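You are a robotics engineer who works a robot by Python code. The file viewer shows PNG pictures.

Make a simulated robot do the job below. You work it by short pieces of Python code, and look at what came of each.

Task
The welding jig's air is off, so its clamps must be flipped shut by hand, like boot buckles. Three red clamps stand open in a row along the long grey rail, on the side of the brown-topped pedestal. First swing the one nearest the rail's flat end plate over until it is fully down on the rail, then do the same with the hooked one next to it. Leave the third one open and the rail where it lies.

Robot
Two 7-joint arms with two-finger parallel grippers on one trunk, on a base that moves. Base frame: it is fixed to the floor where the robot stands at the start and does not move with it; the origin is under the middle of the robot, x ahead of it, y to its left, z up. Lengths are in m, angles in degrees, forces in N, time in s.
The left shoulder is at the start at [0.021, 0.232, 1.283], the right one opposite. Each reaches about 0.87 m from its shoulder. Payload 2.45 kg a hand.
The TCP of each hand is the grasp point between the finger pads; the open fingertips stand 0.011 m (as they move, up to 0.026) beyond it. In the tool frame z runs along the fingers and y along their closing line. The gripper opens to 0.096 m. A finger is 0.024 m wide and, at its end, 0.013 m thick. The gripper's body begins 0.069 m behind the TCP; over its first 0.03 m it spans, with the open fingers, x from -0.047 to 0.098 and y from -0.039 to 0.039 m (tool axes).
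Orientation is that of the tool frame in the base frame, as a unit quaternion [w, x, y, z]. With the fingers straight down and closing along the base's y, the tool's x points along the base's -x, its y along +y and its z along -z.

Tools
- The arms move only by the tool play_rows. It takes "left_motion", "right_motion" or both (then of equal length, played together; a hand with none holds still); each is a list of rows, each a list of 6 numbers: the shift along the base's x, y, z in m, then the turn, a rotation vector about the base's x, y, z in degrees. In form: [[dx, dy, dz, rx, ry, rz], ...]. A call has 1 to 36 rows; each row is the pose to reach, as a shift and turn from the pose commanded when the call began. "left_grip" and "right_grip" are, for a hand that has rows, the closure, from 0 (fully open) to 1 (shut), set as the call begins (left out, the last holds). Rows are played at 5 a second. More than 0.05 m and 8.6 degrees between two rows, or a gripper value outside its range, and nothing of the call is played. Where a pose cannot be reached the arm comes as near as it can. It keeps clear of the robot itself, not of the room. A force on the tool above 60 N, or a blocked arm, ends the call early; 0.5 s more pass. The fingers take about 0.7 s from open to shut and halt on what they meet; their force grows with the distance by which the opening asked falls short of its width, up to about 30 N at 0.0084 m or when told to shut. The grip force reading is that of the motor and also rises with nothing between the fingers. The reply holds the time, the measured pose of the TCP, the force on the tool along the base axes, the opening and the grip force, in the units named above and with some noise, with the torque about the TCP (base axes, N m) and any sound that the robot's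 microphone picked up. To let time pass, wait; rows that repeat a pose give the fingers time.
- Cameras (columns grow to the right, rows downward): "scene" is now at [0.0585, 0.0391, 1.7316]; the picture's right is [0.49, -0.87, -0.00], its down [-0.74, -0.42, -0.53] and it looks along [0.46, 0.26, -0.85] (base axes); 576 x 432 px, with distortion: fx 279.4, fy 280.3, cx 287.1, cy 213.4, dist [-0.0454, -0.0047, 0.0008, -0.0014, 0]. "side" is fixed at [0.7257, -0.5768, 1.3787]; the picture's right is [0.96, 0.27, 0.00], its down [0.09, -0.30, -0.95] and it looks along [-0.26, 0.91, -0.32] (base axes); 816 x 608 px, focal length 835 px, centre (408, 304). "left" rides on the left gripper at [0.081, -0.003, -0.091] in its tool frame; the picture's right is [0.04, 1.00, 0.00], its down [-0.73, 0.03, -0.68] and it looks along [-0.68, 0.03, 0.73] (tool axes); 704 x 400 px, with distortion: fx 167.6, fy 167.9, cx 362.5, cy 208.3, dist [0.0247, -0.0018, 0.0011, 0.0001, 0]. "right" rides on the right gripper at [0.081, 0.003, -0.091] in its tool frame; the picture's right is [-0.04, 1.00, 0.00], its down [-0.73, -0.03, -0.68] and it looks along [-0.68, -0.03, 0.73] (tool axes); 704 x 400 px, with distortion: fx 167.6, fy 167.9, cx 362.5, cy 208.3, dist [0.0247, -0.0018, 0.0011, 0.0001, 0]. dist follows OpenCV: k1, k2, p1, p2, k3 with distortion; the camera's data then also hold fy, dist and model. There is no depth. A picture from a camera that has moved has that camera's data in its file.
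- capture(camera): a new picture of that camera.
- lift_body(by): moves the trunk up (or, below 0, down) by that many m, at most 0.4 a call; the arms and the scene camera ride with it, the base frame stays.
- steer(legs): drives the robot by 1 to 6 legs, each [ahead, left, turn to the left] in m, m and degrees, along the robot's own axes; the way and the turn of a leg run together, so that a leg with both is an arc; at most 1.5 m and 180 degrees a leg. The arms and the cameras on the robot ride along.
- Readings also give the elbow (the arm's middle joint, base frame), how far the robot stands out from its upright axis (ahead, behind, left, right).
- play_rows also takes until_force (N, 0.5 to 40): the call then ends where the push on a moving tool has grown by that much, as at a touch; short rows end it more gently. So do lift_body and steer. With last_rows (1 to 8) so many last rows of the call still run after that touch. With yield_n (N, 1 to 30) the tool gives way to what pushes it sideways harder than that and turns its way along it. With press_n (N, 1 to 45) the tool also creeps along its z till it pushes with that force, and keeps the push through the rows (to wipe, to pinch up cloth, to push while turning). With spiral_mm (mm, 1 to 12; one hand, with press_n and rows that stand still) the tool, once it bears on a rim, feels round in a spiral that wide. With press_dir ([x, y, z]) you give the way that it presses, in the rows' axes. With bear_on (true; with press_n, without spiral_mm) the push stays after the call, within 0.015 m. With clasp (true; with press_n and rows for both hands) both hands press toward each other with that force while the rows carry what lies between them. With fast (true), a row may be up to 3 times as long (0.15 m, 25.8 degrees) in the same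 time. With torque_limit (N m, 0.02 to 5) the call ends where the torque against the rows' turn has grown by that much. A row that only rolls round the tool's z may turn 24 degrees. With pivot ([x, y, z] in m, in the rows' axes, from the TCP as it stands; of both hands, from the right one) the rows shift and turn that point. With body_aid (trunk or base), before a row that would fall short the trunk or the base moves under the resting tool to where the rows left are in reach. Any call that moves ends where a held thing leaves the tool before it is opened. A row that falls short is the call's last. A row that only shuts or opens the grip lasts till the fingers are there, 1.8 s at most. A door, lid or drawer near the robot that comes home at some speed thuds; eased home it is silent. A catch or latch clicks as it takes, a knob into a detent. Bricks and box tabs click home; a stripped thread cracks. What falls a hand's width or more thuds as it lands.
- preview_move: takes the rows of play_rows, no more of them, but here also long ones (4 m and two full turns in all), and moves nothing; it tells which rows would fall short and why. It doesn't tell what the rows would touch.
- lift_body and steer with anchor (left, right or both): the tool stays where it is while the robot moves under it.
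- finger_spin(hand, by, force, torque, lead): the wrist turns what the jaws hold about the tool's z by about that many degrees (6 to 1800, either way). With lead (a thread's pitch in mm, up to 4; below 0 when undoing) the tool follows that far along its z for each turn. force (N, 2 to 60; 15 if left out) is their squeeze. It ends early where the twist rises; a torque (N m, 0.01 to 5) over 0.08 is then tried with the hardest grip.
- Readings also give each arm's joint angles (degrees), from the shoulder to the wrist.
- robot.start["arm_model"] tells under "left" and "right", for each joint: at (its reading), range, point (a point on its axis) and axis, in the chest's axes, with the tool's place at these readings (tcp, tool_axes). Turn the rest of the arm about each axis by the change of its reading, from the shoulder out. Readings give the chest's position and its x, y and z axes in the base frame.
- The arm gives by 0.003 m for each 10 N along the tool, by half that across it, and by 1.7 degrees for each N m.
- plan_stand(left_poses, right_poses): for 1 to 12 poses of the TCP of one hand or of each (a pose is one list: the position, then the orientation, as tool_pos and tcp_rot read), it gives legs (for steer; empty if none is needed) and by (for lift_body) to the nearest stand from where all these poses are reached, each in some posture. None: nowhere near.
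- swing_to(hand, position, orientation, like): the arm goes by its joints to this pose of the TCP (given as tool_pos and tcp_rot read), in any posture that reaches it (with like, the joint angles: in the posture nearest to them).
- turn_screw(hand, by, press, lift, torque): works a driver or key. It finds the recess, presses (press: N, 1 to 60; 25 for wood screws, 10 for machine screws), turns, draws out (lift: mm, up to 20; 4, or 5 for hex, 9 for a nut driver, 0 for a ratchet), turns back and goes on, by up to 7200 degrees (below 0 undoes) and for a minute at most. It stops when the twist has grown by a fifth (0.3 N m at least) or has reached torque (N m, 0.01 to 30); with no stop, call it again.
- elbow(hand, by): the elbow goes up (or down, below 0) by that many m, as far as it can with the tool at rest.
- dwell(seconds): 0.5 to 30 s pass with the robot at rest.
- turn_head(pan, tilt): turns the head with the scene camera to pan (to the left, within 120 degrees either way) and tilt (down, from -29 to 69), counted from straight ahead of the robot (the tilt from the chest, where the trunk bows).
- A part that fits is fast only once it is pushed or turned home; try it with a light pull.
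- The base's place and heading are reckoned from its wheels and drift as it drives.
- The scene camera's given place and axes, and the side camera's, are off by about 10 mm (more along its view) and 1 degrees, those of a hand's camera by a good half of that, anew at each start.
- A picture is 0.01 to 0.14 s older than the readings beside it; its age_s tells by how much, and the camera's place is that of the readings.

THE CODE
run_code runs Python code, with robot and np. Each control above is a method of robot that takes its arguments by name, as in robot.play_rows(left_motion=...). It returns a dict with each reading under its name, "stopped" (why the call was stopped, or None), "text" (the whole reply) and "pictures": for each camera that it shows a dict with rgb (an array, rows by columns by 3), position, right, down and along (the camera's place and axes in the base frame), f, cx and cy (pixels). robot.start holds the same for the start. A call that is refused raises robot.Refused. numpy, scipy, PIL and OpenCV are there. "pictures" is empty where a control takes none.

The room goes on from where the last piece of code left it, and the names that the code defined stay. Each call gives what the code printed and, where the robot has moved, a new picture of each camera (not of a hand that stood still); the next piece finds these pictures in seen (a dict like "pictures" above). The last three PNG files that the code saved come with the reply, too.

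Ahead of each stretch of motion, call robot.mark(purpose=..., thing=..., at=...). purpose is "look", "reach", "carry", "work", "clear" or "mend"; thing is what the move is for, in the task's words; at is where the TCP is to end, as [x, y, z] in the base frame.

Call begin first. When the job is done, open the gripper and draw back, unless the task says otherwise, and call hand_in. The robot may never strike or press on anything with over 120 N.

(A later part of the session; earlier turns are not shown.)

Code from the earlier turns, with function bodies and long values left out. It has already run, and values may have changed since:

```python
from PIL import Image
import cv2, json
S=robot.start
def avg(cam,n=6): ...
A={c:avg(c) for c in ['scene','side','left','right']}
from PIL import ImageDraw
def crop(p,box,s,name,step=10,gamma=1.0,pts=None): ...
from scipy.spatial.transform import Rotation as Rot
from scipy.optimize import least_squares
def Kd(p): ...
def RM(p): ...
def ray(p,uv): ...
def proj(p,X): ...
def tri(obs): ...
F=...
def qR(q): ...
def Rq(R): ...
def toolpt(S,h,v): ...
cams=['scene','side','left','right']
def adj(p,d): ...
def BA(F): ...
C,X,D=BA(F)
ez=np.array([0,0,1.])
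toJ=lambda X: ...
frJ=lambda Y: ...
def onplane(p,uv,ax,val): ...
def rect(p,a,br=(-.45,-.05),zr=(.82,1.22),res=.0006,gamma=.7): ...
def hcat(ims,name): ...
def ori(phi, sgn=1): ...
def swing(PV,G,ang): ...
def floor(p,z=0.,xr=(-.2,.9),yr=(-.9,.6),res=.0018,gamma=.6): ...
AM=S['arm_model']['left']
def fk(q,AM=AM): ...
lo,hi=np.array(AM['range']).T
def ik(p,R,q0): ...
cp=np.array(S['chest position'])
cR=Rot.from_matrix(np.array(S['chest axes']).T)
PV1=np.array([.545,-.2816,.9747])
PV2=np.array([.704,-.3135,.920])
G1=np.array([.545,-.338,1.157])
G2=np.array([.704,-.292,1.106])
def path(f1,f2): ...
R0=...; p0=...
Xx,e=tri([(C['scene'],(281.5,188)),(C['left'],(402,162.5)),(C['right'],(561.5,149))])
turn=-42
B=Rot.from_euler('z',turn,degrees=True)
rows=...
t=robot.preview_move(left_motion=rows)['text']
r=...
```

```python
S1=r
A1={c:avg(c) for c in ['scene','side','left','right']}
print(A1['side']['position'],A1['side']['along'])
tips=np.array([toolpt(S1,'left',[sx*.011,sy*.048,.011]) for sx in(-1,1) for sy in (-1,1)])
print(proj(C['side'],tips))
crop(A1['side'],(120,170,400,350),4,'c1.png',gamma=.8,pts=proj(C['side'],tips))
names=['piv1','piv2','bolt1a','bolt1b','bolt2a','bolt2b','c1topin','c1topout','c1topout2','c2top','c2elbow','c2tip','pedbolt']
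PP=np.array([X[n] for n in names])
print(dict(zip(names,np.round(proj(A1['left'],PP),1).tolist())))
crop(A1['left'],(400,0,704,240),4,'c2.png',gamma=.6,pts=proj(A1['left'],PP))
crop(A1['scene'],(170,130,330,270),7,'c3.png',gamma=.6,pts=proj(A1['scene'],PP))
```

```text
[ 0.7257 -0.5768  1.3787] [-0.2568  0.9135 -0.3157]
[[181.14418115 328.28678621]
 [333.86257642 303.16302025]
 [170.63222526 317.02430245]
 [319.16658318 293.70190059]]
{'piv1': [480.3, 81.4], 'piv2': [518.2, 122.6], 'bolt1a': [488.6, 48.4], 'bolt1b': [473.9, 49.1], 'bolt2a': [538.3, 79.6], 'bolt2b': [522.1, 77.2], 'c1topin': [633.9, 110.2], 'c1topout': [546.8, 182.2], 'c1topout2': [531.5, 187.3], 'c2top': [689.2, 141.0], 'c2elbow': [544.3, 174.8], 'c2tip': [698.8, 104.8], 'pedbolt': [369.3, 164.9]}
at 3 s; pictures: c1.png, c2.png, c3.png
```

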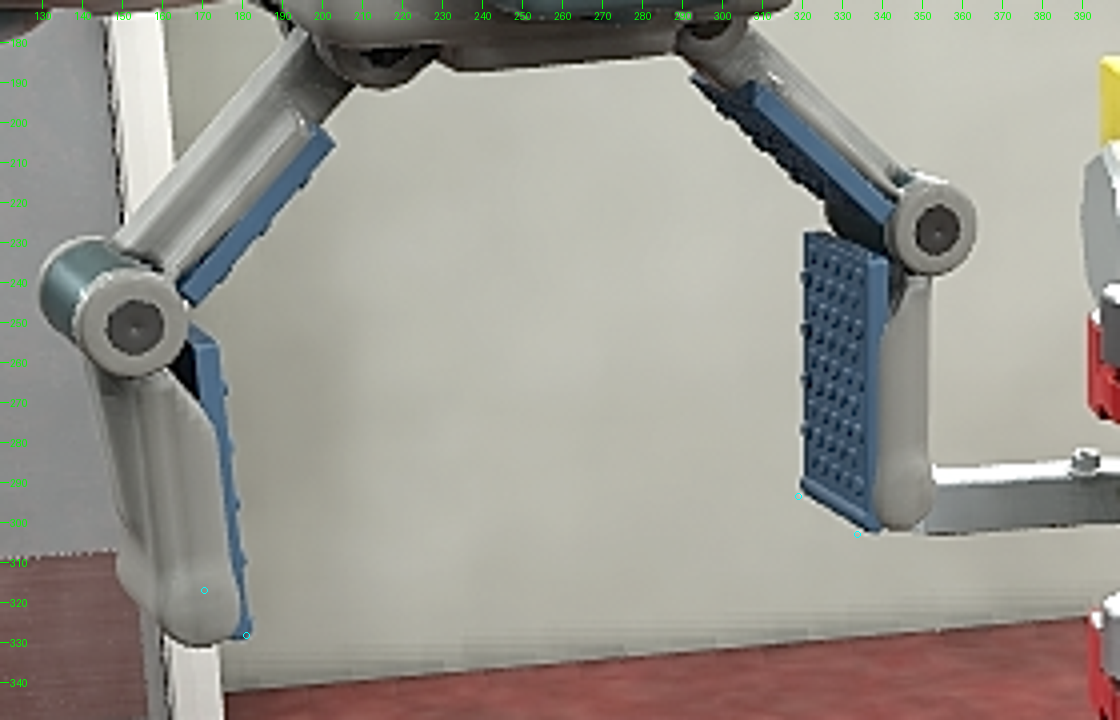

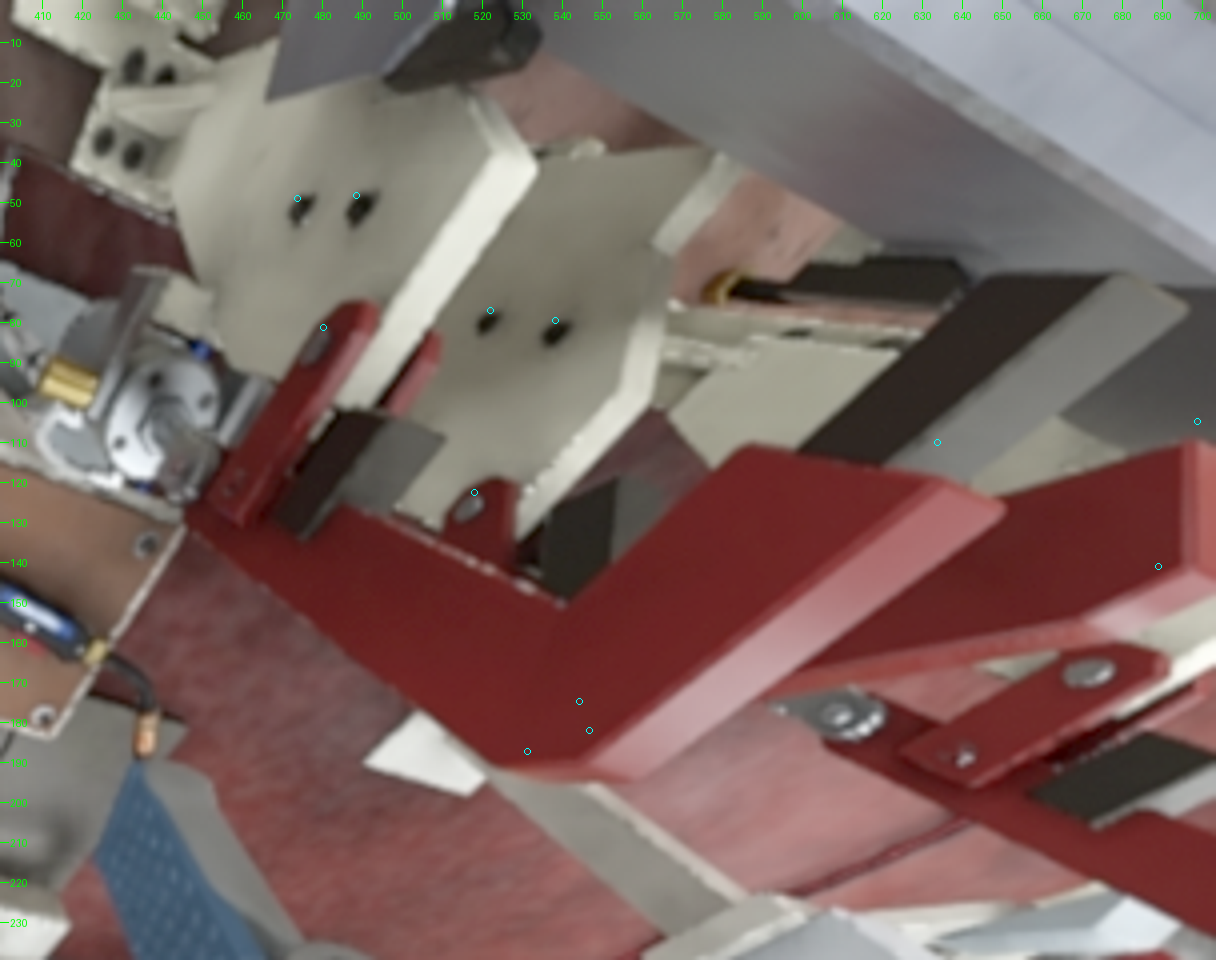

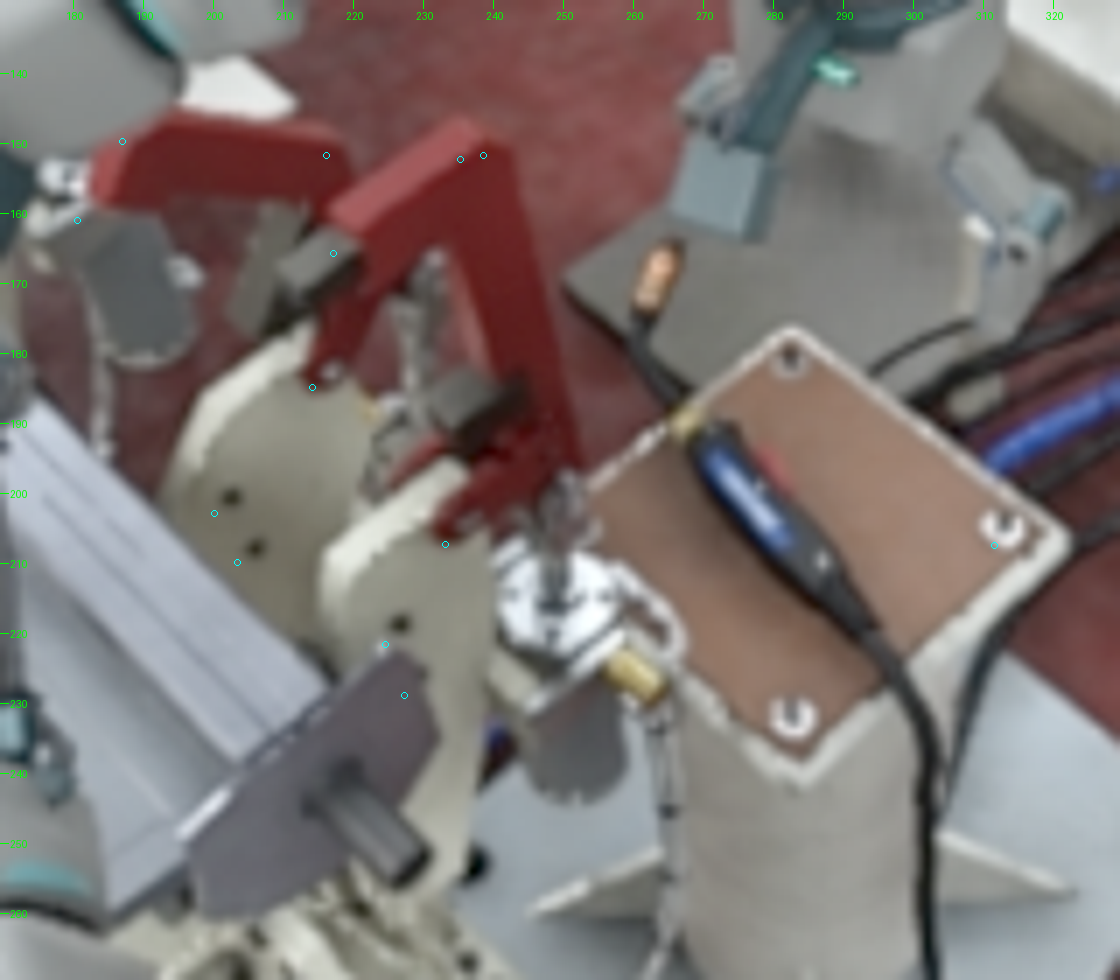

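```python
views={}  # name -> (cam, pic, stand)
for c in cams: views[c]=(c,A[c],0)
views['left1']=('left',A1['left'],1);views['scene1']=('scene',A1['scene'],1)
F['c1topout2']=dict(side=(507,352),left=(192,264.5))
F['c1link'].pop('scene',None)
for n,uv in dict(piv1=(478.3,85.7),piv2=(516.5,126),bolt1a=(489.5,51.5),bolt1b=(474.5,52),bolt2a=(538.5,82.5),bolt2b=(521,80),c1topin=(633,119),c1topout=(541,188),c1topout2=(524,190),c2tip=(698,110),c1link=(457.5,121)).items(): F[n]['left1']=uv
for n,uv in dict(bolt1a=(226.7,218.5),bolt2a=(202.5,200.5),bolt2b=(205.8,207.8),piv1=(236.3,204.3),piv2=(216.5,182.7),pedbolt=(312.5,204.5),c1topin=(219.5,163),c1topout=(238,150)).items(): F[n]['scene1']=uv
F['c1neck']=dict(side=(487.5,361),left1=(540.5,150.5))
F['c1headlow']=dict(side=(470.5,339.5),left1=(585,111))
F['c1topinfar']=dict(side=(490.5,301.5),left1=(650.5,126))
F['pedbolt2']=dict(scene=(392.3,264.5),scene1=(282.7,231.8),right=(371.5,141.5))
F['pedbolt3']=dict(scene=(424.8,220.5),scene1=(282.4,180.5),left1=(410.5,179))
KN=[('side',0,toolpt(S,'right',[0,.048,.011]),(156.5,178),1.5),
('side',0,toolpt(S,'left',[0,.048,.011]),(391.5,185.8),1.5),
('side',0,toolpt(S,'right',[-.011,-.048,.011]),(74,208),2),
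('scene',0,toolpt(S,'left',[0.008,-.054,.011]),(312,177.3),1.5),
('side',1,tips[0],(181.5,329),1.5),('side',1,tips[1],(336,302),1.5),('side',1,tips[3],(319.5,291.5),1.5)]
def mount(p,d):
    M=RM(p).T;return adj(p,np.r_[M@d[:3],M@d[3:]])
def move(p,o):
    R=Rot.from_euler('z',o[2]);q=dict(p);q['position']=R.apply(p['position'])+[o[0],o[1],0]
    for k in ['right','down','along']: q[k]=R.apply(p[k])
    return q
def build(x):
    D=dict(zip(cams,x[:24].reshape(4,6)));o=x[24:27];V={}
    for n,(c,p,st) in views.items():
        q=mount(p,D[c]);V[n]=move(q,o) if st==0 else q
    return D,o,V
def BA2(show=True):
    names=list(F);X0=np.array([tri([(views[c][1],uv) for c,uv in F[n].items()])[0] for n in names])
    def res(x):
        D,o,V=build(x);Xs=x[27:].reshape(-1,3);r=[]
        for i,c in enumerate(cams):
            k=1 if i<2 else .55
            r+=list(D[c][:3]/(.007*k))+list(D[c][3:]/np.radians(.7*k))
        r+=list(o/np.array([.004,.004,np.radians(.6)]))
        for v in V:
            idx=[j for j,n in enumerate(names) if v in F[n]]
            if idx: r+=list(((proj(V[v],Xs[idx])-np.array([F[names[j]][v] for j in idx]))/(1.2 if v=='side' else .7)).ravel())
        for c,st,Xk,uv,s in KN:
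            if st==0: Xk=Rot.from_euler('z',o[2]).apply(Xk)+[o[0],o[1],0]
            r+=list((proj(V[c],Xk)[0]-uv)/s)
        return np.array(r)
    s=least_squares(res,np.r_[np.zeros(27),X0.ravel()],loss='soft_l1',x_scale=.01,max_nfev=60)
    D,o,V=build(s.x);Xs=dict(zip(names,s.x[27:].reshape(-1,3)))
    for c in cams: print(c,np.round(D[c][:3]*1000,1),np.round(np.degrees(D[c][3:]),2))
    print('odo',o[:2],np.degrees(o[2]))
    if show:
        for n in names: print(n,np.round(toJ(Xs[n]),4),{c:np.round(proj(V[c],Xs[n])[0]-uv,1).tolist() for c,uv in F[n].items()})
    return D,V,Xs
D,V,X=BA2()
for a_,b_ in [('railjoin','railcorner'),('bolt2a','bolt1a'),('c1topin','c1topout2')]:
    d=X[a_]-X[b_];print(np.degrees(np.arctan2(d[1],d[0])))
```

```text
scene [ 0.2  5.4 -4.3] [-0.08 -0.27  0.33]
side [-3.2 -2.3  8.1] [ 0.09  0.13 -0.61]
left [-0.6 -2.8  2.5] [0.02 0.18 0.02]
right [-4.  -0.4  8.6] [0.12 0.01 0.19]
odo [ 0.00173038 -0.00046656] -0.1861316306853233
piv1 [ 0.5246 -0.2861  0.9782] {'scene': [0.0, 0.6], 'side': [0.7, 0.3], 'left': [-3.5, 0.1], 'right': [-0.3, -0.8], 'left1': [0.7, -0.0], 'scene1': [-0.5, 0.1]}
piv2 [ 0.6844 -0.3179  0.9232] {'scene': [0.3, 0.2], 'side': [0.0, 0.2], 'left1': [0.3, -0.1], 'scene1': [0.2, -0.0]}
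bolt1a [ 0.534  -0.2427  0.9289] {'scene': [0.0, 0.2], 'side': [0.7, -0.5], 'left': [-0.0, 0.2], 'right': [0.3, -0.1], 'left1': [-0.5, -0.0], 'scene1': [-0.1, 0.3]}
bolt2a [ 0.6949 -0.2438  0.8742] {'scene': [-0.3, -0.1], 'side': [0.2, -0.5], 'left1': [-0.4, 0.0], 'scene1': [-0.2, 0.2]}
c1topin [ 0.5356 -0.2805  1.1726] {'scene': [0.3, -0.1], 'side': [0.8, -0.7], 'left1': [-0.1, -0.4], 'scene1': [0.3, -0.1]}
c1topout [ 0.5343 -0.3453  1.1734] {'scene': [0.8, 0.3], 'side': [-0.4, 2.5], 'left1': [0.8, 0.2], 'scene1': [0.4, 0.1]}
c1topout2 [ 0.5343 -0.3564  1.163 ] {'side': [-0.2, -2.6], 'left': [0.6, -4.7], 'left1': [-0.2, 0.6]}
c1link [ 0.5237 -0.3384  0.9824] {'side': [0.3, -0.2], 'left1': [-0.2, -0.1]}
railcorner [ 0.4899 -0.1834  0.9953] {'scene': [-0.3, 0.4], 'side': [0.6, -0.6], 'left': [-0.1, -0.3], 'right': [-0.4, 0.1]}
boss [ 0.5994 -0.0451  0.9538] {'scene': [-0.5, -0.6], 'side': [-0.8, 3.1], 'left': [-0.5, 0.3], 'right': [0.6, 0.3]}
c2tip [ 0.699  -0.2446  1.0959] {'scene': [-0.4, 0.4], 'side': [1.0, -0.9], 'left': [-0.5, -1.0], 'left1': [-0.0, 0.0]}
c2top [ 0.6931 -0.2752  1.1254] {'scene': [1.2, -0.1], 'side': [-0.1, -0.2], 'left': [0.4, -0.2]}
c2elbow [ 0.6952 -0.3668  1.0469] {'scene': [-0.2, -0.7], 'side': [-0.6, 0.7], 'left': [0.0, 1.2]}
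bolt1b [ 0.5343 -0.243   0.8785] {'side': [0.3, -0.1], 'right': [0.4, 0.1], 'left1': [-0.4, -0.1]}
railjoin [ 0.8104 -0.1844  0.9974] {'scene': [-1.0, -0.5], 'left': [-0.5, -0.1], 'right': [-0.1, -0.1]}
railjoinL [ 0.8035 -0.1411  1.0029] {'scene': [-0.1, -0.2], 'left': [-0.1, 0.1], 'right': [-0.0, -0.2]}
bolt2b [ 0.6942 -0.2446  0.8261] {'scene': [-0.1, -0.2], 'side': [-0.5, 0.4], 'left1': [0.3, 0.2], 'scene1': [0.1, -0.1]}
platecorner [ 0.4865 -0.2156  1.    ] {'scene': [-1.1, -0.4], 'side': [-1.5, -0.1], 'right': [-1.1, 0.2], 'left': [0.2, 0.2]}
pedbolt [ 0.4658 -0.6356  0.6592] {'scene': [-0.1, -0.2], 'left': [-0.0, 0.3], 'right': [0.2, -0.1], 'scene1': [0.7, 0.2]}
c1neck [ 0.5345 -0.3206  1.1399] {'side': [-0.2, 0.2], 'left1': [0.1, 0.1]}
c1headlow [ 0.5337 -0.2831  1.1419] {'side': [-1.1, 2.1], 'left1': [0.3, 0.3]}
c1topinfar [ 0.5517 -0.2804  1.174 ] {'side': [0.5, -1.0], 'left1': [-0.1, -0.2]}
pedbolt2 [ 0.473  -0.4432  0.6469] {'scene': [-0.2, 0.1], 'scene1': [0.3, -0.1], 'right': [0.2, 0.1]}
pedbolt3 [ 0.6678 -0.6388  0.6583] {'scene': [0.2, -0.1], 'scene1': [0.1, 0.2], 'left1': [0.2, -0.0]}
31.51394581137004
31.302257989567593
120.68354748516418
at 3 s; pictures: none, as the robot has not moved
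```

```python
th=np.radians(31.5); ea=np.array([np.cos(th),np.sin(th),0]); eb=np.array([-np.sin(th),np.cos(th),0]); J=np.array([ea,eb,ez])
for n in ['piv1','piv2','c1topin','c1topinfar','c1topout','c1topout2','c1neck','c2top','c2elbow','c2tip','railcorner','railjoin']: print(n,np.round(toJ(X[n]),4))
PV1=toJ(X['piv1']);PV1[0]=.5445
G1=np.array([.5445,-.341,1.163]);f1=32
cur=dict(p=np.array(S1['left_tool_pos']),R=qR(S1['left_tcp_rot']))
def rows_for(poses):
    return [[float(v) for v in np.r_[frJ(Y)-cur['p'],np.degrees((R*cur['R'].inv()).as_rotvec())]] for Y,R in poses]
def show(r):
    R=qR(r['left_tcp_rot']);z=toJ(R.apply([0,0,1]));y=toJ(R.apply([0,1,0]))
    print('stopped',r['stopped'],'| J pos',np.round(toJ(r['left_tool_pos']),4),'tilt',round(np.degrees(np.arctan2(z[1],-z[2])),1),'y',np.round(y,3),'F',np.round(toJ(r['left_contact_force']),1),'T',np.round(toJ(r['left_wrist_torque']),2),'gap',r['left_finger_gap'],r['left_grip_force'])
    print(r['text'])
def play(poses,**k):
    r=robot.play_rows(left_motion=rows_for(poses),**k)
    if r['stopped'] is None: cur['p']=frJ(poses[-1][0]);cur['R']=poses[-1][1]
    else: cur['p']=np.array(r['left_tool_pos']);cur['R']=qR(r['left_tcp_rot'])
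    show(r);return r
zt=lambda f: toJ(ori(f).apply([0,0,1]))
pre1=G1-.06*zt(f1)
Y0=toJ(cur['p']);R0=cur['R'];dR=(ori(f1)*R0.inv()).as_rotvec()
N=9;poses=[]
for i in range(1,N+1):
    s=i/N;s=.5*s+.5*(3*s*s-2*s**3)
    poses.append((Y0+(pre1-Y0)*s+np.array([0,0,.012*np.sin(np.pi*s)]),Rot.from_rotvec(dR*s)*R0))
full=poses+[(G1,ori(f1))]+[(swing(PV1,G1,t),ori(f1-t)) for t in range(10,91,10)]
t=robot.preview_move(left_motion=rows_for(full))['text'];print(t)
if 'every row' in t:
    robot.mark(purpose='reach',thing='red clamp nearest the end plate',at=[float(v) for v in frJ(G1)])
    r=play(poses,left_grip=.45)
```

```text
piv1 [ 0.5256 -0.2843  0.9782]
piv2 [ 0.6855 -0.3155  0.9232]
c1topin [ 0.5366 -0.2786  1.1726]
c1topinfar [ 0.5527 -0.2785  1.174 ]
c1topout [ 0.5355 -0.3435  1.1734]
c1topout2 [ 0.5355 -0.3545  1.163 ]
c1neck [ 0.5356 -0.3187  1.1399]
c2top [ 0.6941 -0.2728  1.1254]
c2elbow [ 0.6965 -0.3643  1.0469]
c2tip [ 0.6999 -0.2421  1.0959]
railcorner [ 0.4905 -0.1817  0.9953]
railjoin [ 0.811  -0.1816  0.9974]
every row is in reach
stopped None | J pos [ 0.5449 -0.372   1.2174] tilt 32.0 y [1.    0.001 0.001] F [-0.8 -0.7  0.6] T [-0.01  0.01  0.01] gap 0.0529 0.0
clock: 5.5
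left_tool_pos: [0.659, -0.0325, 1.2174]
left_tcp_rot: [-0.24, 0.469, 0.839, 0.135]
left_contact_force: [-0.3, -1.0, 0.6]
left_wrist_torque: [-0.01, 0.0, 0.01]
left_finger_gap: 0.0529
left_grip_force: 0.0
left_joint angles: [121.5, 35.5, -137.6, 55.2, 121.7, -114.9, -8.7]
left_elbow: [0.4912, 0.1058, 1.4144]
right_tool_pos: [0.2014, -0.4051, 1.2979]
right_tcp_rot: [-0.002, 0.371, 0.929, 0.0]
right_contact_force: [0.3, -0.7, 0.5]
right_wrist_torque: [-0.07, 0.02, 0.0]
right_finger_gap: 0.0961
right_grip_force: 0.1
right_joint angles: [107.7, 37.4, -73.8, 101.9, -69.8, 112.4, -109.5]
right_elbow: [-0.0716, -0.5035, 1.3784]
left joints allow a turn about the tool's z of: [160.0, -180.0]
trunk travel left (down, up): [-0.45, 0.117]
robot x, y, heading: [0.003, 0.0001, -43.7]
stands out: [0.662, 0.306, 0.495, 0.49]
chest position: [0.0056, -0.0037, 1.2804]
chest axes: [[0.7243, -0.6894, -0.0111], [0.6894, 0.7244, -0.0009], [0.0087, -0.007, 0.9999]]
head pan, tilt: [29.4, 57.7]
at 6 s; pictures: scene, left, side
```

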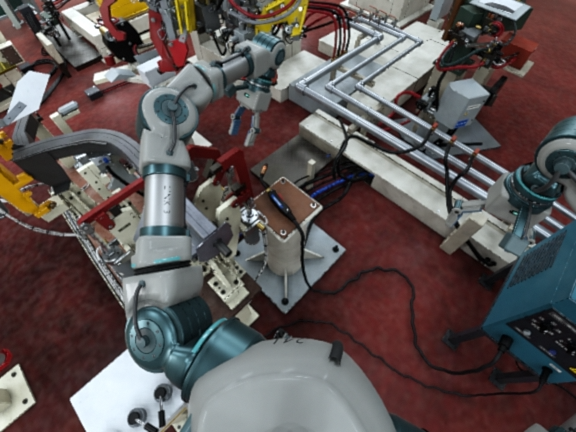

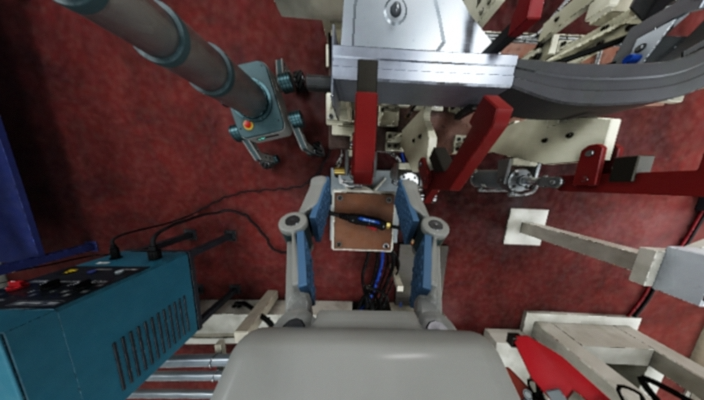

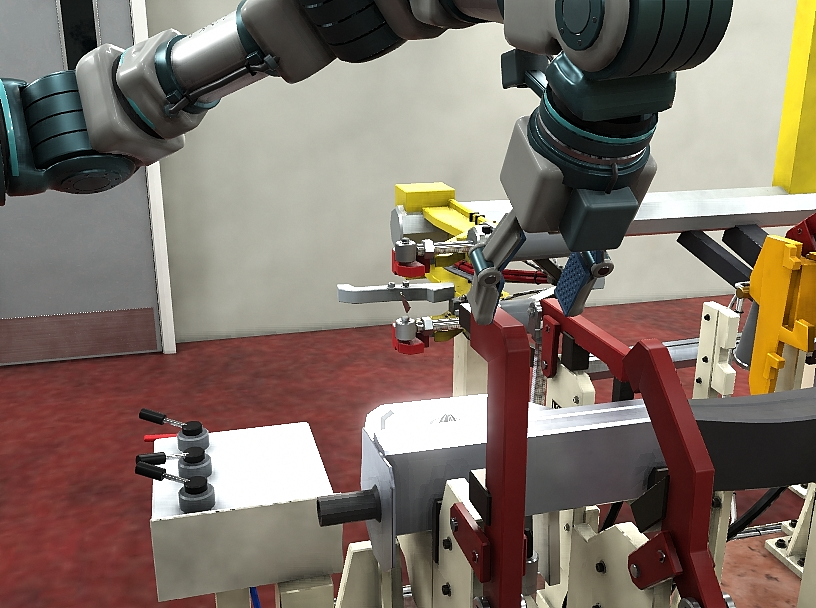

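```python
S2=r
A2={c:avg(c) for c in ['left']}
L2=mount(A2['left'],D['left'])
PP=np.array([X[n] for n in ['c1topin','c1topinfar','c1topout','c1topout2','c2top','c2elbow','c2tip','piv2','piv1','railcorner','railjoin']])
tp=np.array([toolpt(S2,'left',[sx*.011,sy*.0265,.022]) for sx in(-1,1) for sy in (-1,1)])
print(proj(L2,PP),proj(L2,tp))
crop(A2['left'],(290,40,530,240),5,'c1.png',gamma=.7,pts=proj(L2,np.r_[PP,tp]))
```

```text
[[355.7960646   92.09630279]
 [374.68910431  92.06663063]
 [352.79905901 169.84765519]
 [352.85600775 181.50421978]
 [494.26752885 112.49740166]
 [448.62702466 188.37862227]
 [484.94843355  94.96301201]
 [419.2079767  164.02403456]
 [351.58166146 143.01342426]
 [332.52849898  78.39547035]
 [511.93405232  85.5614451 ]] [[331.11386718 200.18239443]
 [393.49099988 202.02757783]
 [328.59859496 177.79237573]
 [398.29895862 180.12872571]]
at 6 s; pictures: c1.png
```

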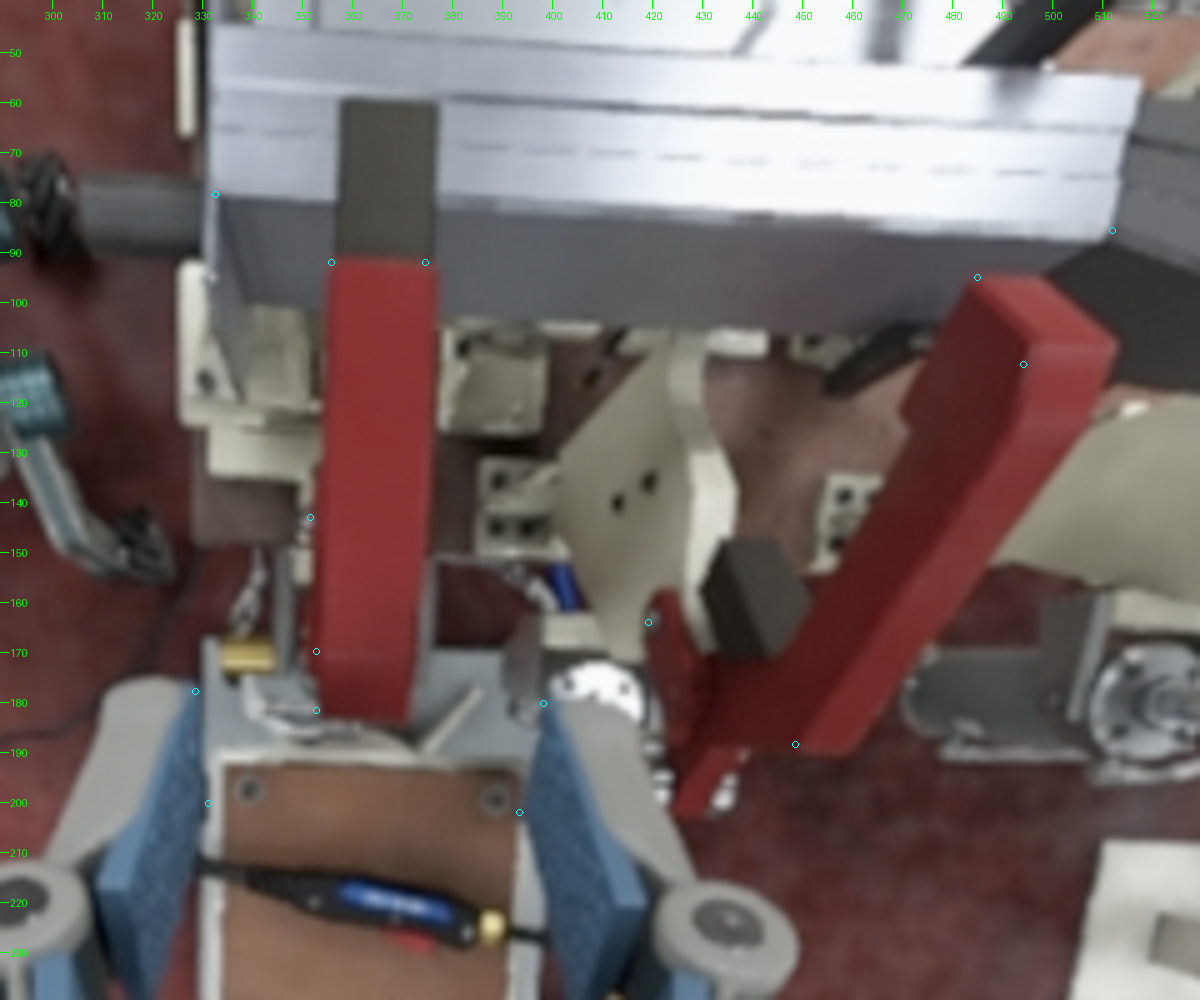

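```python
G1[0]=PV1[0]=.545
poses=[(pre1+(G1-pre1)*s,ori(f1)) for s in (.3,.62,.88,1.)]
r=play(poses)
if r['stopped'] is None:
    r=play([(G1,ori(f1))],left_grip=1.0)
```

```text
stopped None | J pos [ 0.5436 -0.3391  1.1641] tilt 32.0 y [1.    0.001 0.001] F [0.1 0.8 0.7] T [-0.02  0.   -0.03] gap 0.0529 0.1
clock: 6.8
left_tool_pos: [0.6407, -0.0051, 1.1641]
left_tcp_rot: [-0.24, 0.469, 0.839, 0.135]
left_contact_force: [-0.3, 0.7, 0.7]
left_wrist_torque: [-0.02, -0.01, -0.03]
left_finger_gap: 0.0529
left_grip_force: 0.1
left_joint angles: [120.4, 44.2, -134.6, 69.2, 117.3, -109.7, -1.3]
left_elbow: [0.5038, 0.1509, 1.3955]
right_tool_pos: [0.2017, -0.4051, 1.2978]
right_tcp_rot: [-0.002, 0.371, 0.929, 0.0]
right_contact_force: [0.0, 0.6, -1.1]
right_wrist_torque: [-0.04, -0.01, 0.0]
right_finger_gap: 0.0961
right_grip_force: 0.0
right_joint angles: [107.5, 37.4, -73.8, 102.0, -69.9, 112.4, -109.5]
right_elbow: [-0.0716, -0.5035, 1.3784]
left joints allow a turn about the tool's z of: [170.0, -170.0]
trunk travel left (down, up): [-0.45, 0.117]
robot x, y, heading: [0.003, 0.0001, -43.7]
stands out: [0.633, 0.306, 0.536, 0.49]
chest position: [0.0064, -0.0032, 1.2816]
chest axes: [[0.7243, -0.6894, -0.011], [0.6894, 0.7244, -0.0011], [0.0087, -0.0068, 0.9999]]
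head pan, tilt: [29.4, 57.7]
stopped None | J pos [ 0.5436 -0.339   1.164 ] tilt 32.1 y [ 1.    -0.003 -0.001] F [-0.5 -1.2 -0.4] T [-0.    0.07 -0.06] gap 0.0192 30.4
clock: 7.5
left_tool_pos: [0.6406, -0.005, 1.164]
left_tcp_rot: [-0.241, 0.471, 0.838, 0.135]
left_contact_force: [0.2, -1.3, -0.4]
left_mean force: [0.04, -0.26, 0.17]
left_wrist_torque: [-0.04, 0.06, -0.06]
left_finger_gap: 0.0192
left_grip_force: 30.4
left_joint angles: [120.4, 44.2, -134.6, 69.1, 117.4, -109.8, -1.6]
left_elbow: [0.5038, 0.1509, 1.3955]
right_tool_pos: [0.2016, -0.4053, 1.2978]
right_tcp_rot: [-0.002, 0.371, 0.929, 0.0]
right_contact_force: [-0.4, 0.1, 0.5]
right_mean force: [-0.06, -0.22, -0.22]
right_wrist_torque: [-0.02, -0.03, 0.02]
right_finger_gap: 0.0961
right_grip_force: 0.0
right_joint angles: [107.5, 37.5, -73.8, 102.0, -69.9, 112.4, -109.5]
right_elbow: [-0.0716, -0.5035, 1.3784]
left joints allow a turn about the tool's z of: [170.0, -170.0]
trunk travel left (down, up): [-0.45, 0.117]
robot x, y, heading: [0.0029, 0.0001, -43.7]
stands out: [0.633, 0.306, 0.536, 0.49]
chest position: [0.0064, -0.0034, 1.2815]
chest axes: [[0.7243, -0.6894, -0.0112], [0.6894, 0.7244, -0.0011], [0.0088, -0.0069, 0.9999]]
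head pan, tilt: [29.4, 57.7]
at 8 s; pictures: scene, left, side
```

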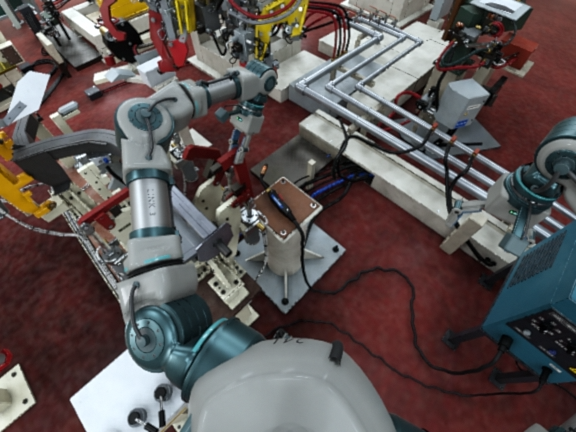

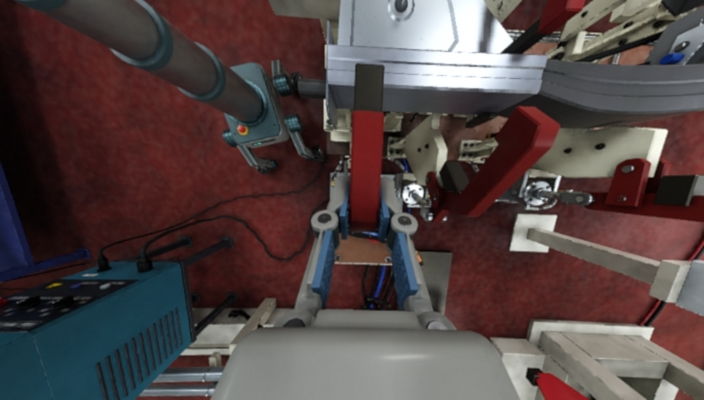

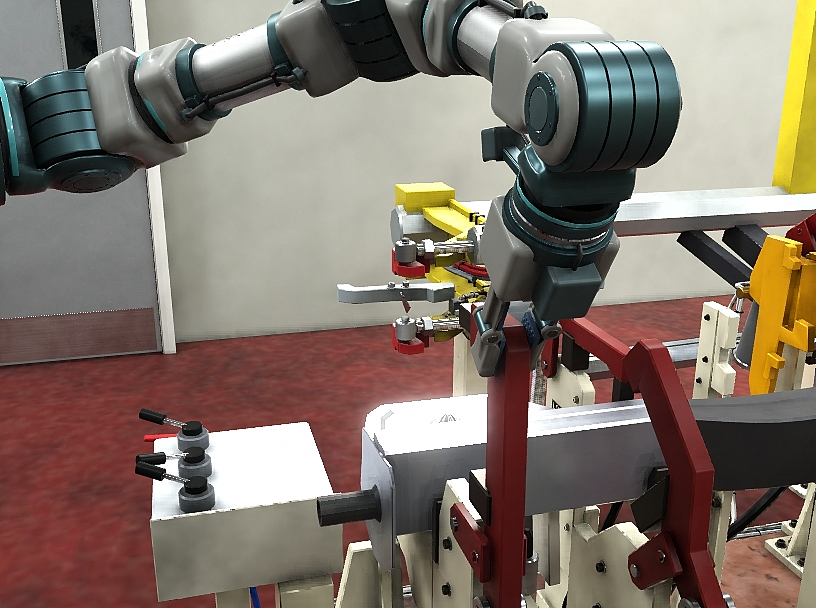

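```python
robot.mark(purpose='work',thing='red clamp nearest the end plate',at=[float(v) for v in frJ(swing(PV1,G1,88))])
angs=[2,5,9,14,19,24,29,34,39,43,45]
r=play([(swing(PV1,G1,t),ori(f1-t)) for t in angs])
print('cmd',swing(PV1,G1,45))
```

```text
stopped None | J pos [ 0.5452 -0.1979  1.1506] tilt -13.9 y [ 1.    -0.004  0.001] F [ -0.2 -16.6   1.2] T [-0.26 -0.08 -0.26] gap 0.0192 30.0
clock: 10.4
left_tool_pos: [0.5683, 0.1161, 1.1506]
left_tcp_rot: [0.106, 0.487, 0.865, -0.059]
left_contact_force: [8.5, -14.3, 1.2]
left_wrist_torque: [-0.18, -0.2, -0.26]
left_finger_gap: 0.0192
left_grip_force: 30.0
left_joint angles: [142.6, 104.6, -120.1, 123.5, 89.6, -99.7, 6.8]
left_elbow: [0.3917, 0.4159, 1.2244]
right_tool_pos: [0.2036, -0.4065, 1.2969]
right_tcp_rot: [-0.003, 0.371, 0.929, 0.0]
right_contact_force: [-0.2, -0.1, 0.7]
right_wrist_torque: [0.06, 0.0, 0.02]
right_finger_gap: 0.0961
right_grip_force: 0.1
right_joint angles: [107.6, 37.4, -73.8, 101.9, -69.9, 112.4, -109.5]
right_elbow: [-0.0716, -0.5035, 1.3784]
left joints allow a turn about the tool's z of: [180.0, -160.0]
trunk travel left (down, up): [-0.45, 0.117]
robot x, y, heading: [0.0029, 0.0002, -43.7]
stands out: [0.476, 0.306, 0.64, 0.491]
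chest position: [0.0074, -0.0058, 1.281]
chest axes: [[0.7244, -0.6893, -0.0129], [0.6894, 0.7244, -0.0004], [0.0096, -0.0086, 0.9999]]
head pan, tilt: [29.4, 57.7]
cmd [ 0.545      -0.19374644  1.14898063]
at 10 s; pictures: scene, left, side
```

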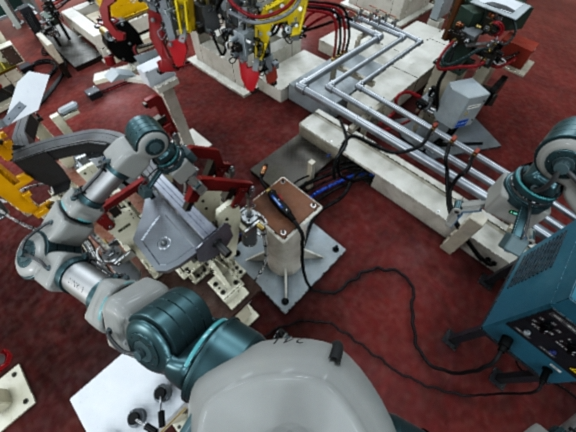

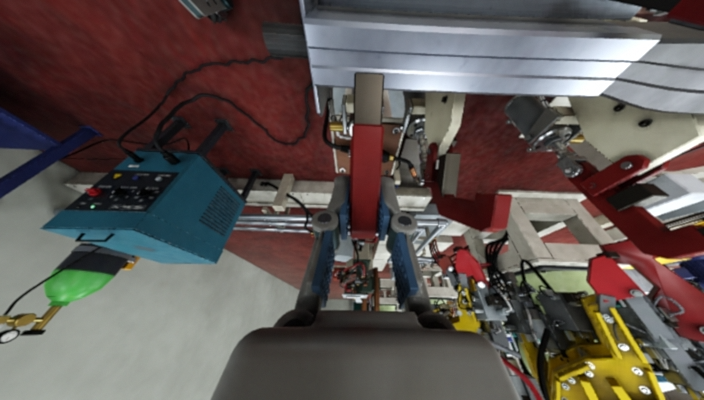

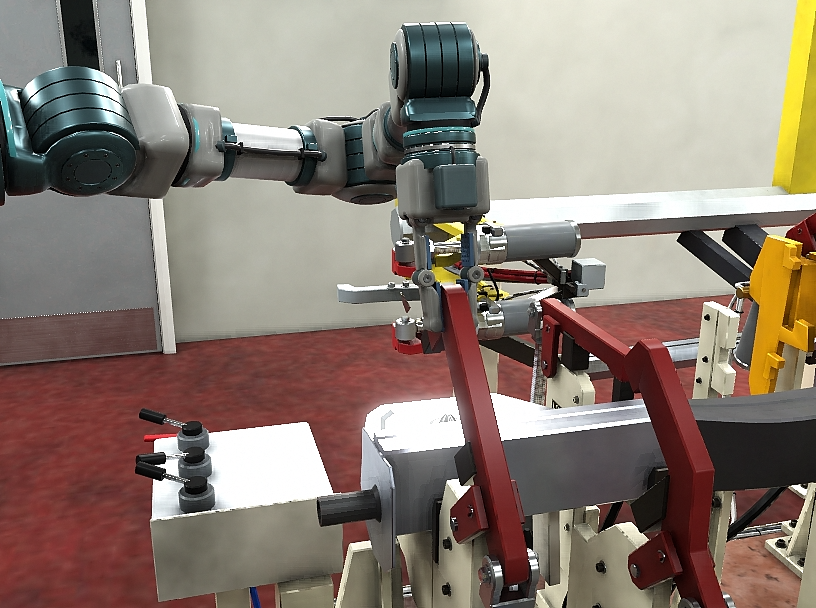

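```python
S3=r
A3={c:avg(c,4) for c in ['left','side']}
L3=mount(A3['left'],D['left']);SD=V['side']
out1=np.array([[.5355,-.2786,1.1735],[.5355,-.3435,1.1735],[.5355,-.3545,1.163],[.5355,-.3187,1.140],[.5355,-.2795,1.141],[.5545,-.2786,1.1735],[.5545,-.3435,1.1735],[.5545,-.3545,1.163],[.537,-.250,1.1735],[.553,-.250,1.1735],[.5247,-.3366,.9824]])
def sw(PV,P,t): return frJ(np.array([swing(PV,g,t) for g in P]))
for t in (40,42,44,46): print(t,np.round(proj(L3,sw(PV1,out1,t))[[0,1,2,8]],1).tolist(),np.round(proj(SD,sw(PV1,out1,t))[[1,2,7,10]],1).tolist())
print('at grip',np.round(proj(mount(robot.start['pictures']['left'],D['left']),sw(PV1,out1,0))[:1],1))
crop(A3['side'],(400,250,580,608),4,'c1.png',gamma=.7,pts=proj(SD,sw(PV1,out1,43)))
crop(A3['left'],(300,50,440,260),5,'c2.png',gamma=.7,pts=proj(L3,sw(PV1,out1,43)))
```

```text
40 [[349.3, 134.1], [348.6, 234.3], [349.3, 241.3], [352.3, 76.0]] [[441.0, 285.1], [446.4, 291.3], [467.4, 289.7], [469.5, 509.5]]
42 [[349.4, 121.4], [348.5, 226.4], [349.2, 235.0], [352.6, 61.7]] [[438.6, 286.2], [444.0, 291.7], [464.8, 290.1], [469.0, 507.2]]
44 [[349.5, 108.2], [348.4, 217.7], [349.1, 228.1], [352.8, 47.4]] [[436.3, 287.5], [441.6, 292.4], [462.2, 290.9], [468.5, 504.9]]
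46 [[349.6, 94.9], [348.3, 208.2], [349.0, 220.6], [353.1, 33.4]] [[434.1, 289.1], [439.3, 293.4], [459.8, 291.9], [467.9, 502.7]]
at grip [[215.7 253. ]]
at 10 s; pictures: c1.png, c2.png
```

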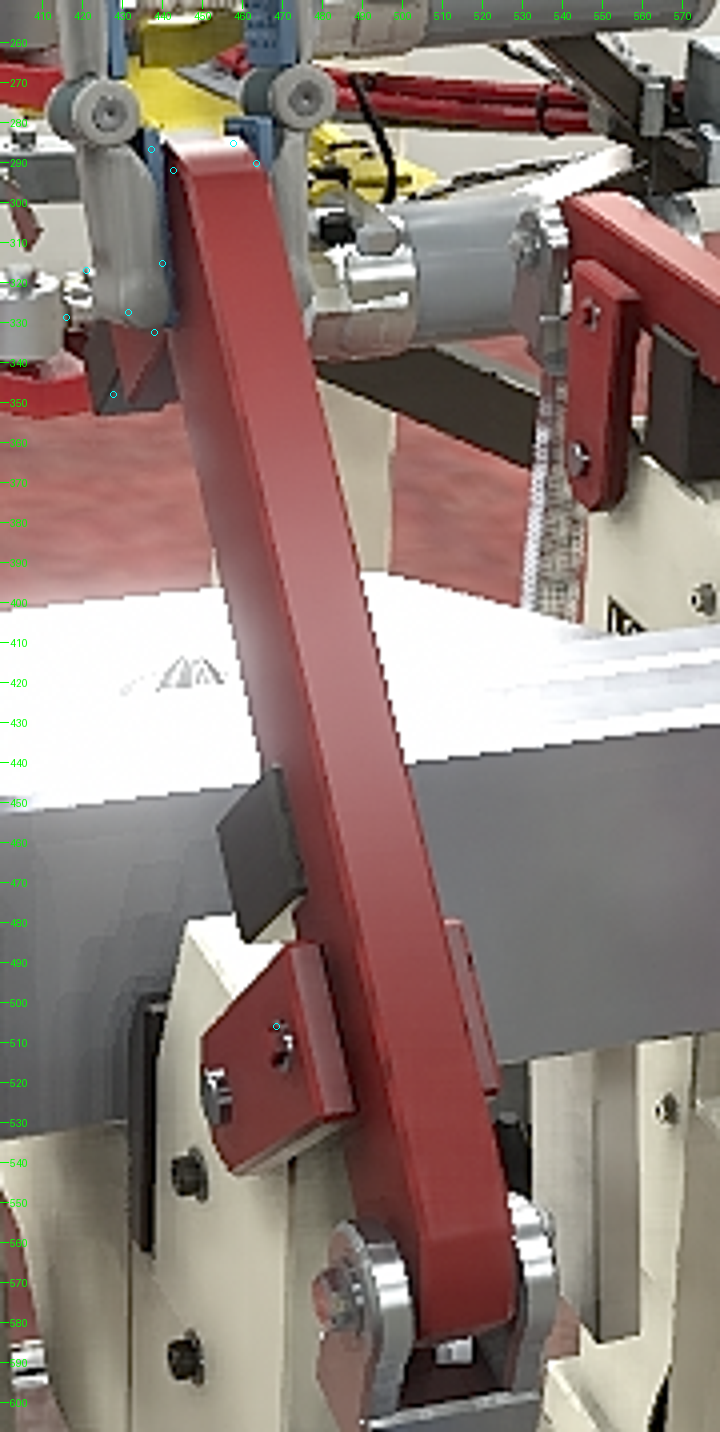

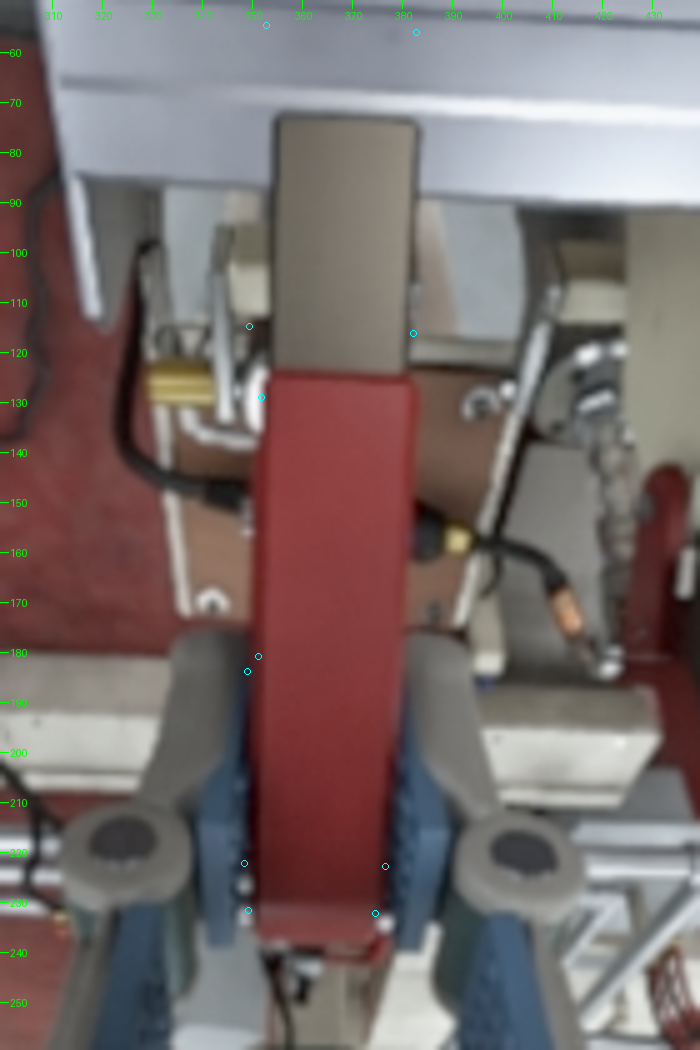

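```python
G1b=PV1+(G1-PV1)*(1-.0012/.193)
tl=lambda t:-13-(t-45)*.9
print(robot.preview_move(left_motion=rows_for([(swing(PV1,G1b,t),ori(tl(t))) for t in range(50,101,5)]))['text'])
angs=[47,50,54,58,62,66,70,74,77,80,82]
r=play([(swing(PV1,G1b,t),ori(tl(t))) for t in angs])
print('cmd',swing(PV1,G1b,82))
```

```text
every row is in reach
stopped None | J pos [ 0.5456 -0.1122  1.0626] tilt -47.5 y [1.    0.002 0.008] F [ 7.4 -8.9  7. ] T [-0.42 -0.23 -0.04] gap 0.0192 29.7
clock: 13.0
left_tool_pos: [0.5238, 0.1894, 1.0626]
left_tcp_rot: [0.353, 0.448, 0.798, -0.193]
left_contact_force: [10.9, -3.7, 7.0]
left_wrist_torque: [-0.24, -0.42, -0.04]
left_finger_gap: 0.0192
left_grip_force: 29.7
left_joint angles: [125.4, 147.1, -112.4, 132.7, 88.4, -65.1, -28.6]
left_elbow: [0.1619, 0.4551, 1.1193]
right_tool_pos: [0.2037, -0.4051, 1.2964]
right_tcp_rot: [-0.003, 0.371, 0.929, 0.0]
right_contact_force: [-1.8, 0.5, 0.3]
right_wrist_torque: [0.01, 0.01, 0.02]
right_finger_gap: 0.0961
right_grip_force: 0.0
right_joint angles: [107.4, 37.4, -73.9, 101.6, -70.2, 112.3, -109.9]
right_elbow: [-0.0741, -0.5071, 1.3756]
left joints allow a turn about the tool's z of: [140.0, -200.0]
trunk travel left (down, up): [-0.45, 0.117]
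robot x, y, heading: [0.0029, 0.0001, -43.7]
stands out: [0.475, 0.307, 0.59, 0.489]
chest position: [0.0063, -0.0029, 1.2812]
chest axes: [[0.7243, -0.6894, -0.0103], [0.6895, 0.7243, -0.0015], [0.0085, -0.006, 0.9999]]
head pan, tilt: [29.4, 57.7]
cmd [ 0.545      -0.1103139   1.05959628]
at 13 s; pictures: scene, left, side
```

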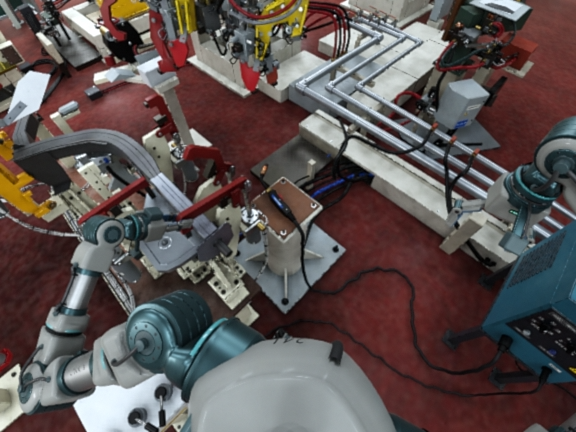

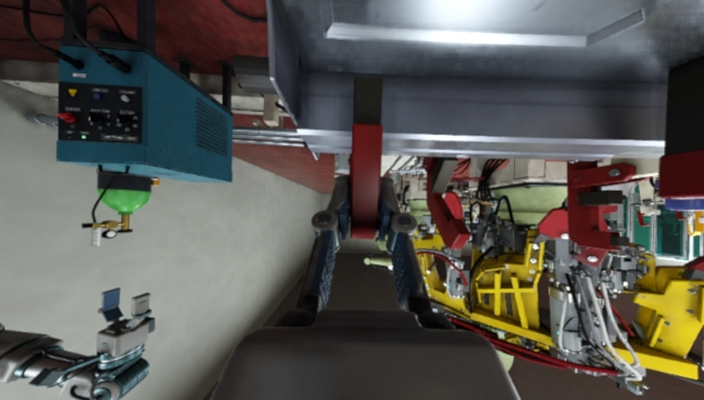

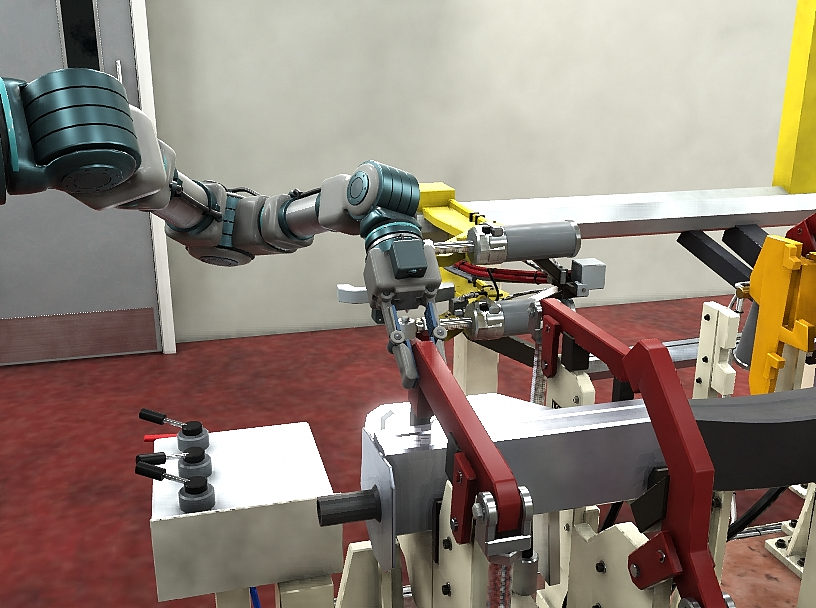

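```python
PV1c=PV1+[.001,0,0];G1c=PV1c+(G1-PV1)*(1-.002/.193)
angs=[84,86,88,90,92,94,96,98]
r=play([(swing(PV1c,G1c,t),ori(tl(t))) for t in angs],until_force=16)
def hang(r,PV,G):
    Y=toJ(r['left_tool_pos'])-PV;g=G-PV
    return np.degrees(np.arctan2(Y[1],Y[2])-np.arctan2(g[1],g[2]))
print('hand angle',hang(r,PV1,G1))
```

```text
stopped stopped in row 7 (left hand): the force on the tool changed by as much as was asked; the commanded pose now lies on the row's line, as far along as the tool got | J pos [ 0.546  -0.0984  1.0295] tilt -57.0 y [ 1.    -0.     0.003] F [-3.   0.2 -8.4] T [ 0.01 -0.08 -0.18] gap 0.0192 30.3
clock: 15.3
left_tool_pos: [0.5169, 0.2014, 1.0295]
left_tcp_rot: [0.417, 0.43, 0.766, -0.232]
left_contact_force: [-2.7, -1.4, -8.4]
left_wrist_torque: [0.05, -0.06, -0.18]
left_finger_gap: 0.0192
left_grip_force: 30.3
left_joint angles: [108.9, 146.8, -119.1, 128.2, 106.0, -38.9, -49.6]
left_elbow: [0.1389, 0.4817, 1.1799]
right_tool_pos: [0.2022, -0.4051, 1.2978]
right_tcp_rot: [-0.002, 0.371, 0.929, 0.0]
right_contact_force: [0.1, 0.2, 0.2]
right_wrist_torque: [-0.03, 0.0, 0.02]
right_finger_gap: 0.0961
right_grip_force: 0.0
right_joint angles: [107.5, 37.2, -73.9, 101.2, -70.1, 112.5, -110.0]
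right_elbow: [-0.0736, -0.5072, 1.3743]
left joints allow a turn about the tool's z of: [120.0, -270.0]
trunk travel left (down, up): [-0.449, 0.118]
robot x, y, heading: [0.0029, 0.0002, -43.7]
stands out: [0.474, 0.308, 0.606, 0.488]
chest position: [0.0054, -0.001, 1.2809]
chest axes: [[0.7244, -0.6893, -0.0091], [0.6893, 0.7244, -0.0016], [0.0077, -0.0051, 1.0]]
head pan, tilt: [29.4, 57.7]
stopped in row 7 (left hand): the force on the tool changed by as much as was asked; the commanded pose now lies on the row's line, as far along as the tool got
hand angle 91.64876092868472
at 15 s; pictures: scene, left, side
```

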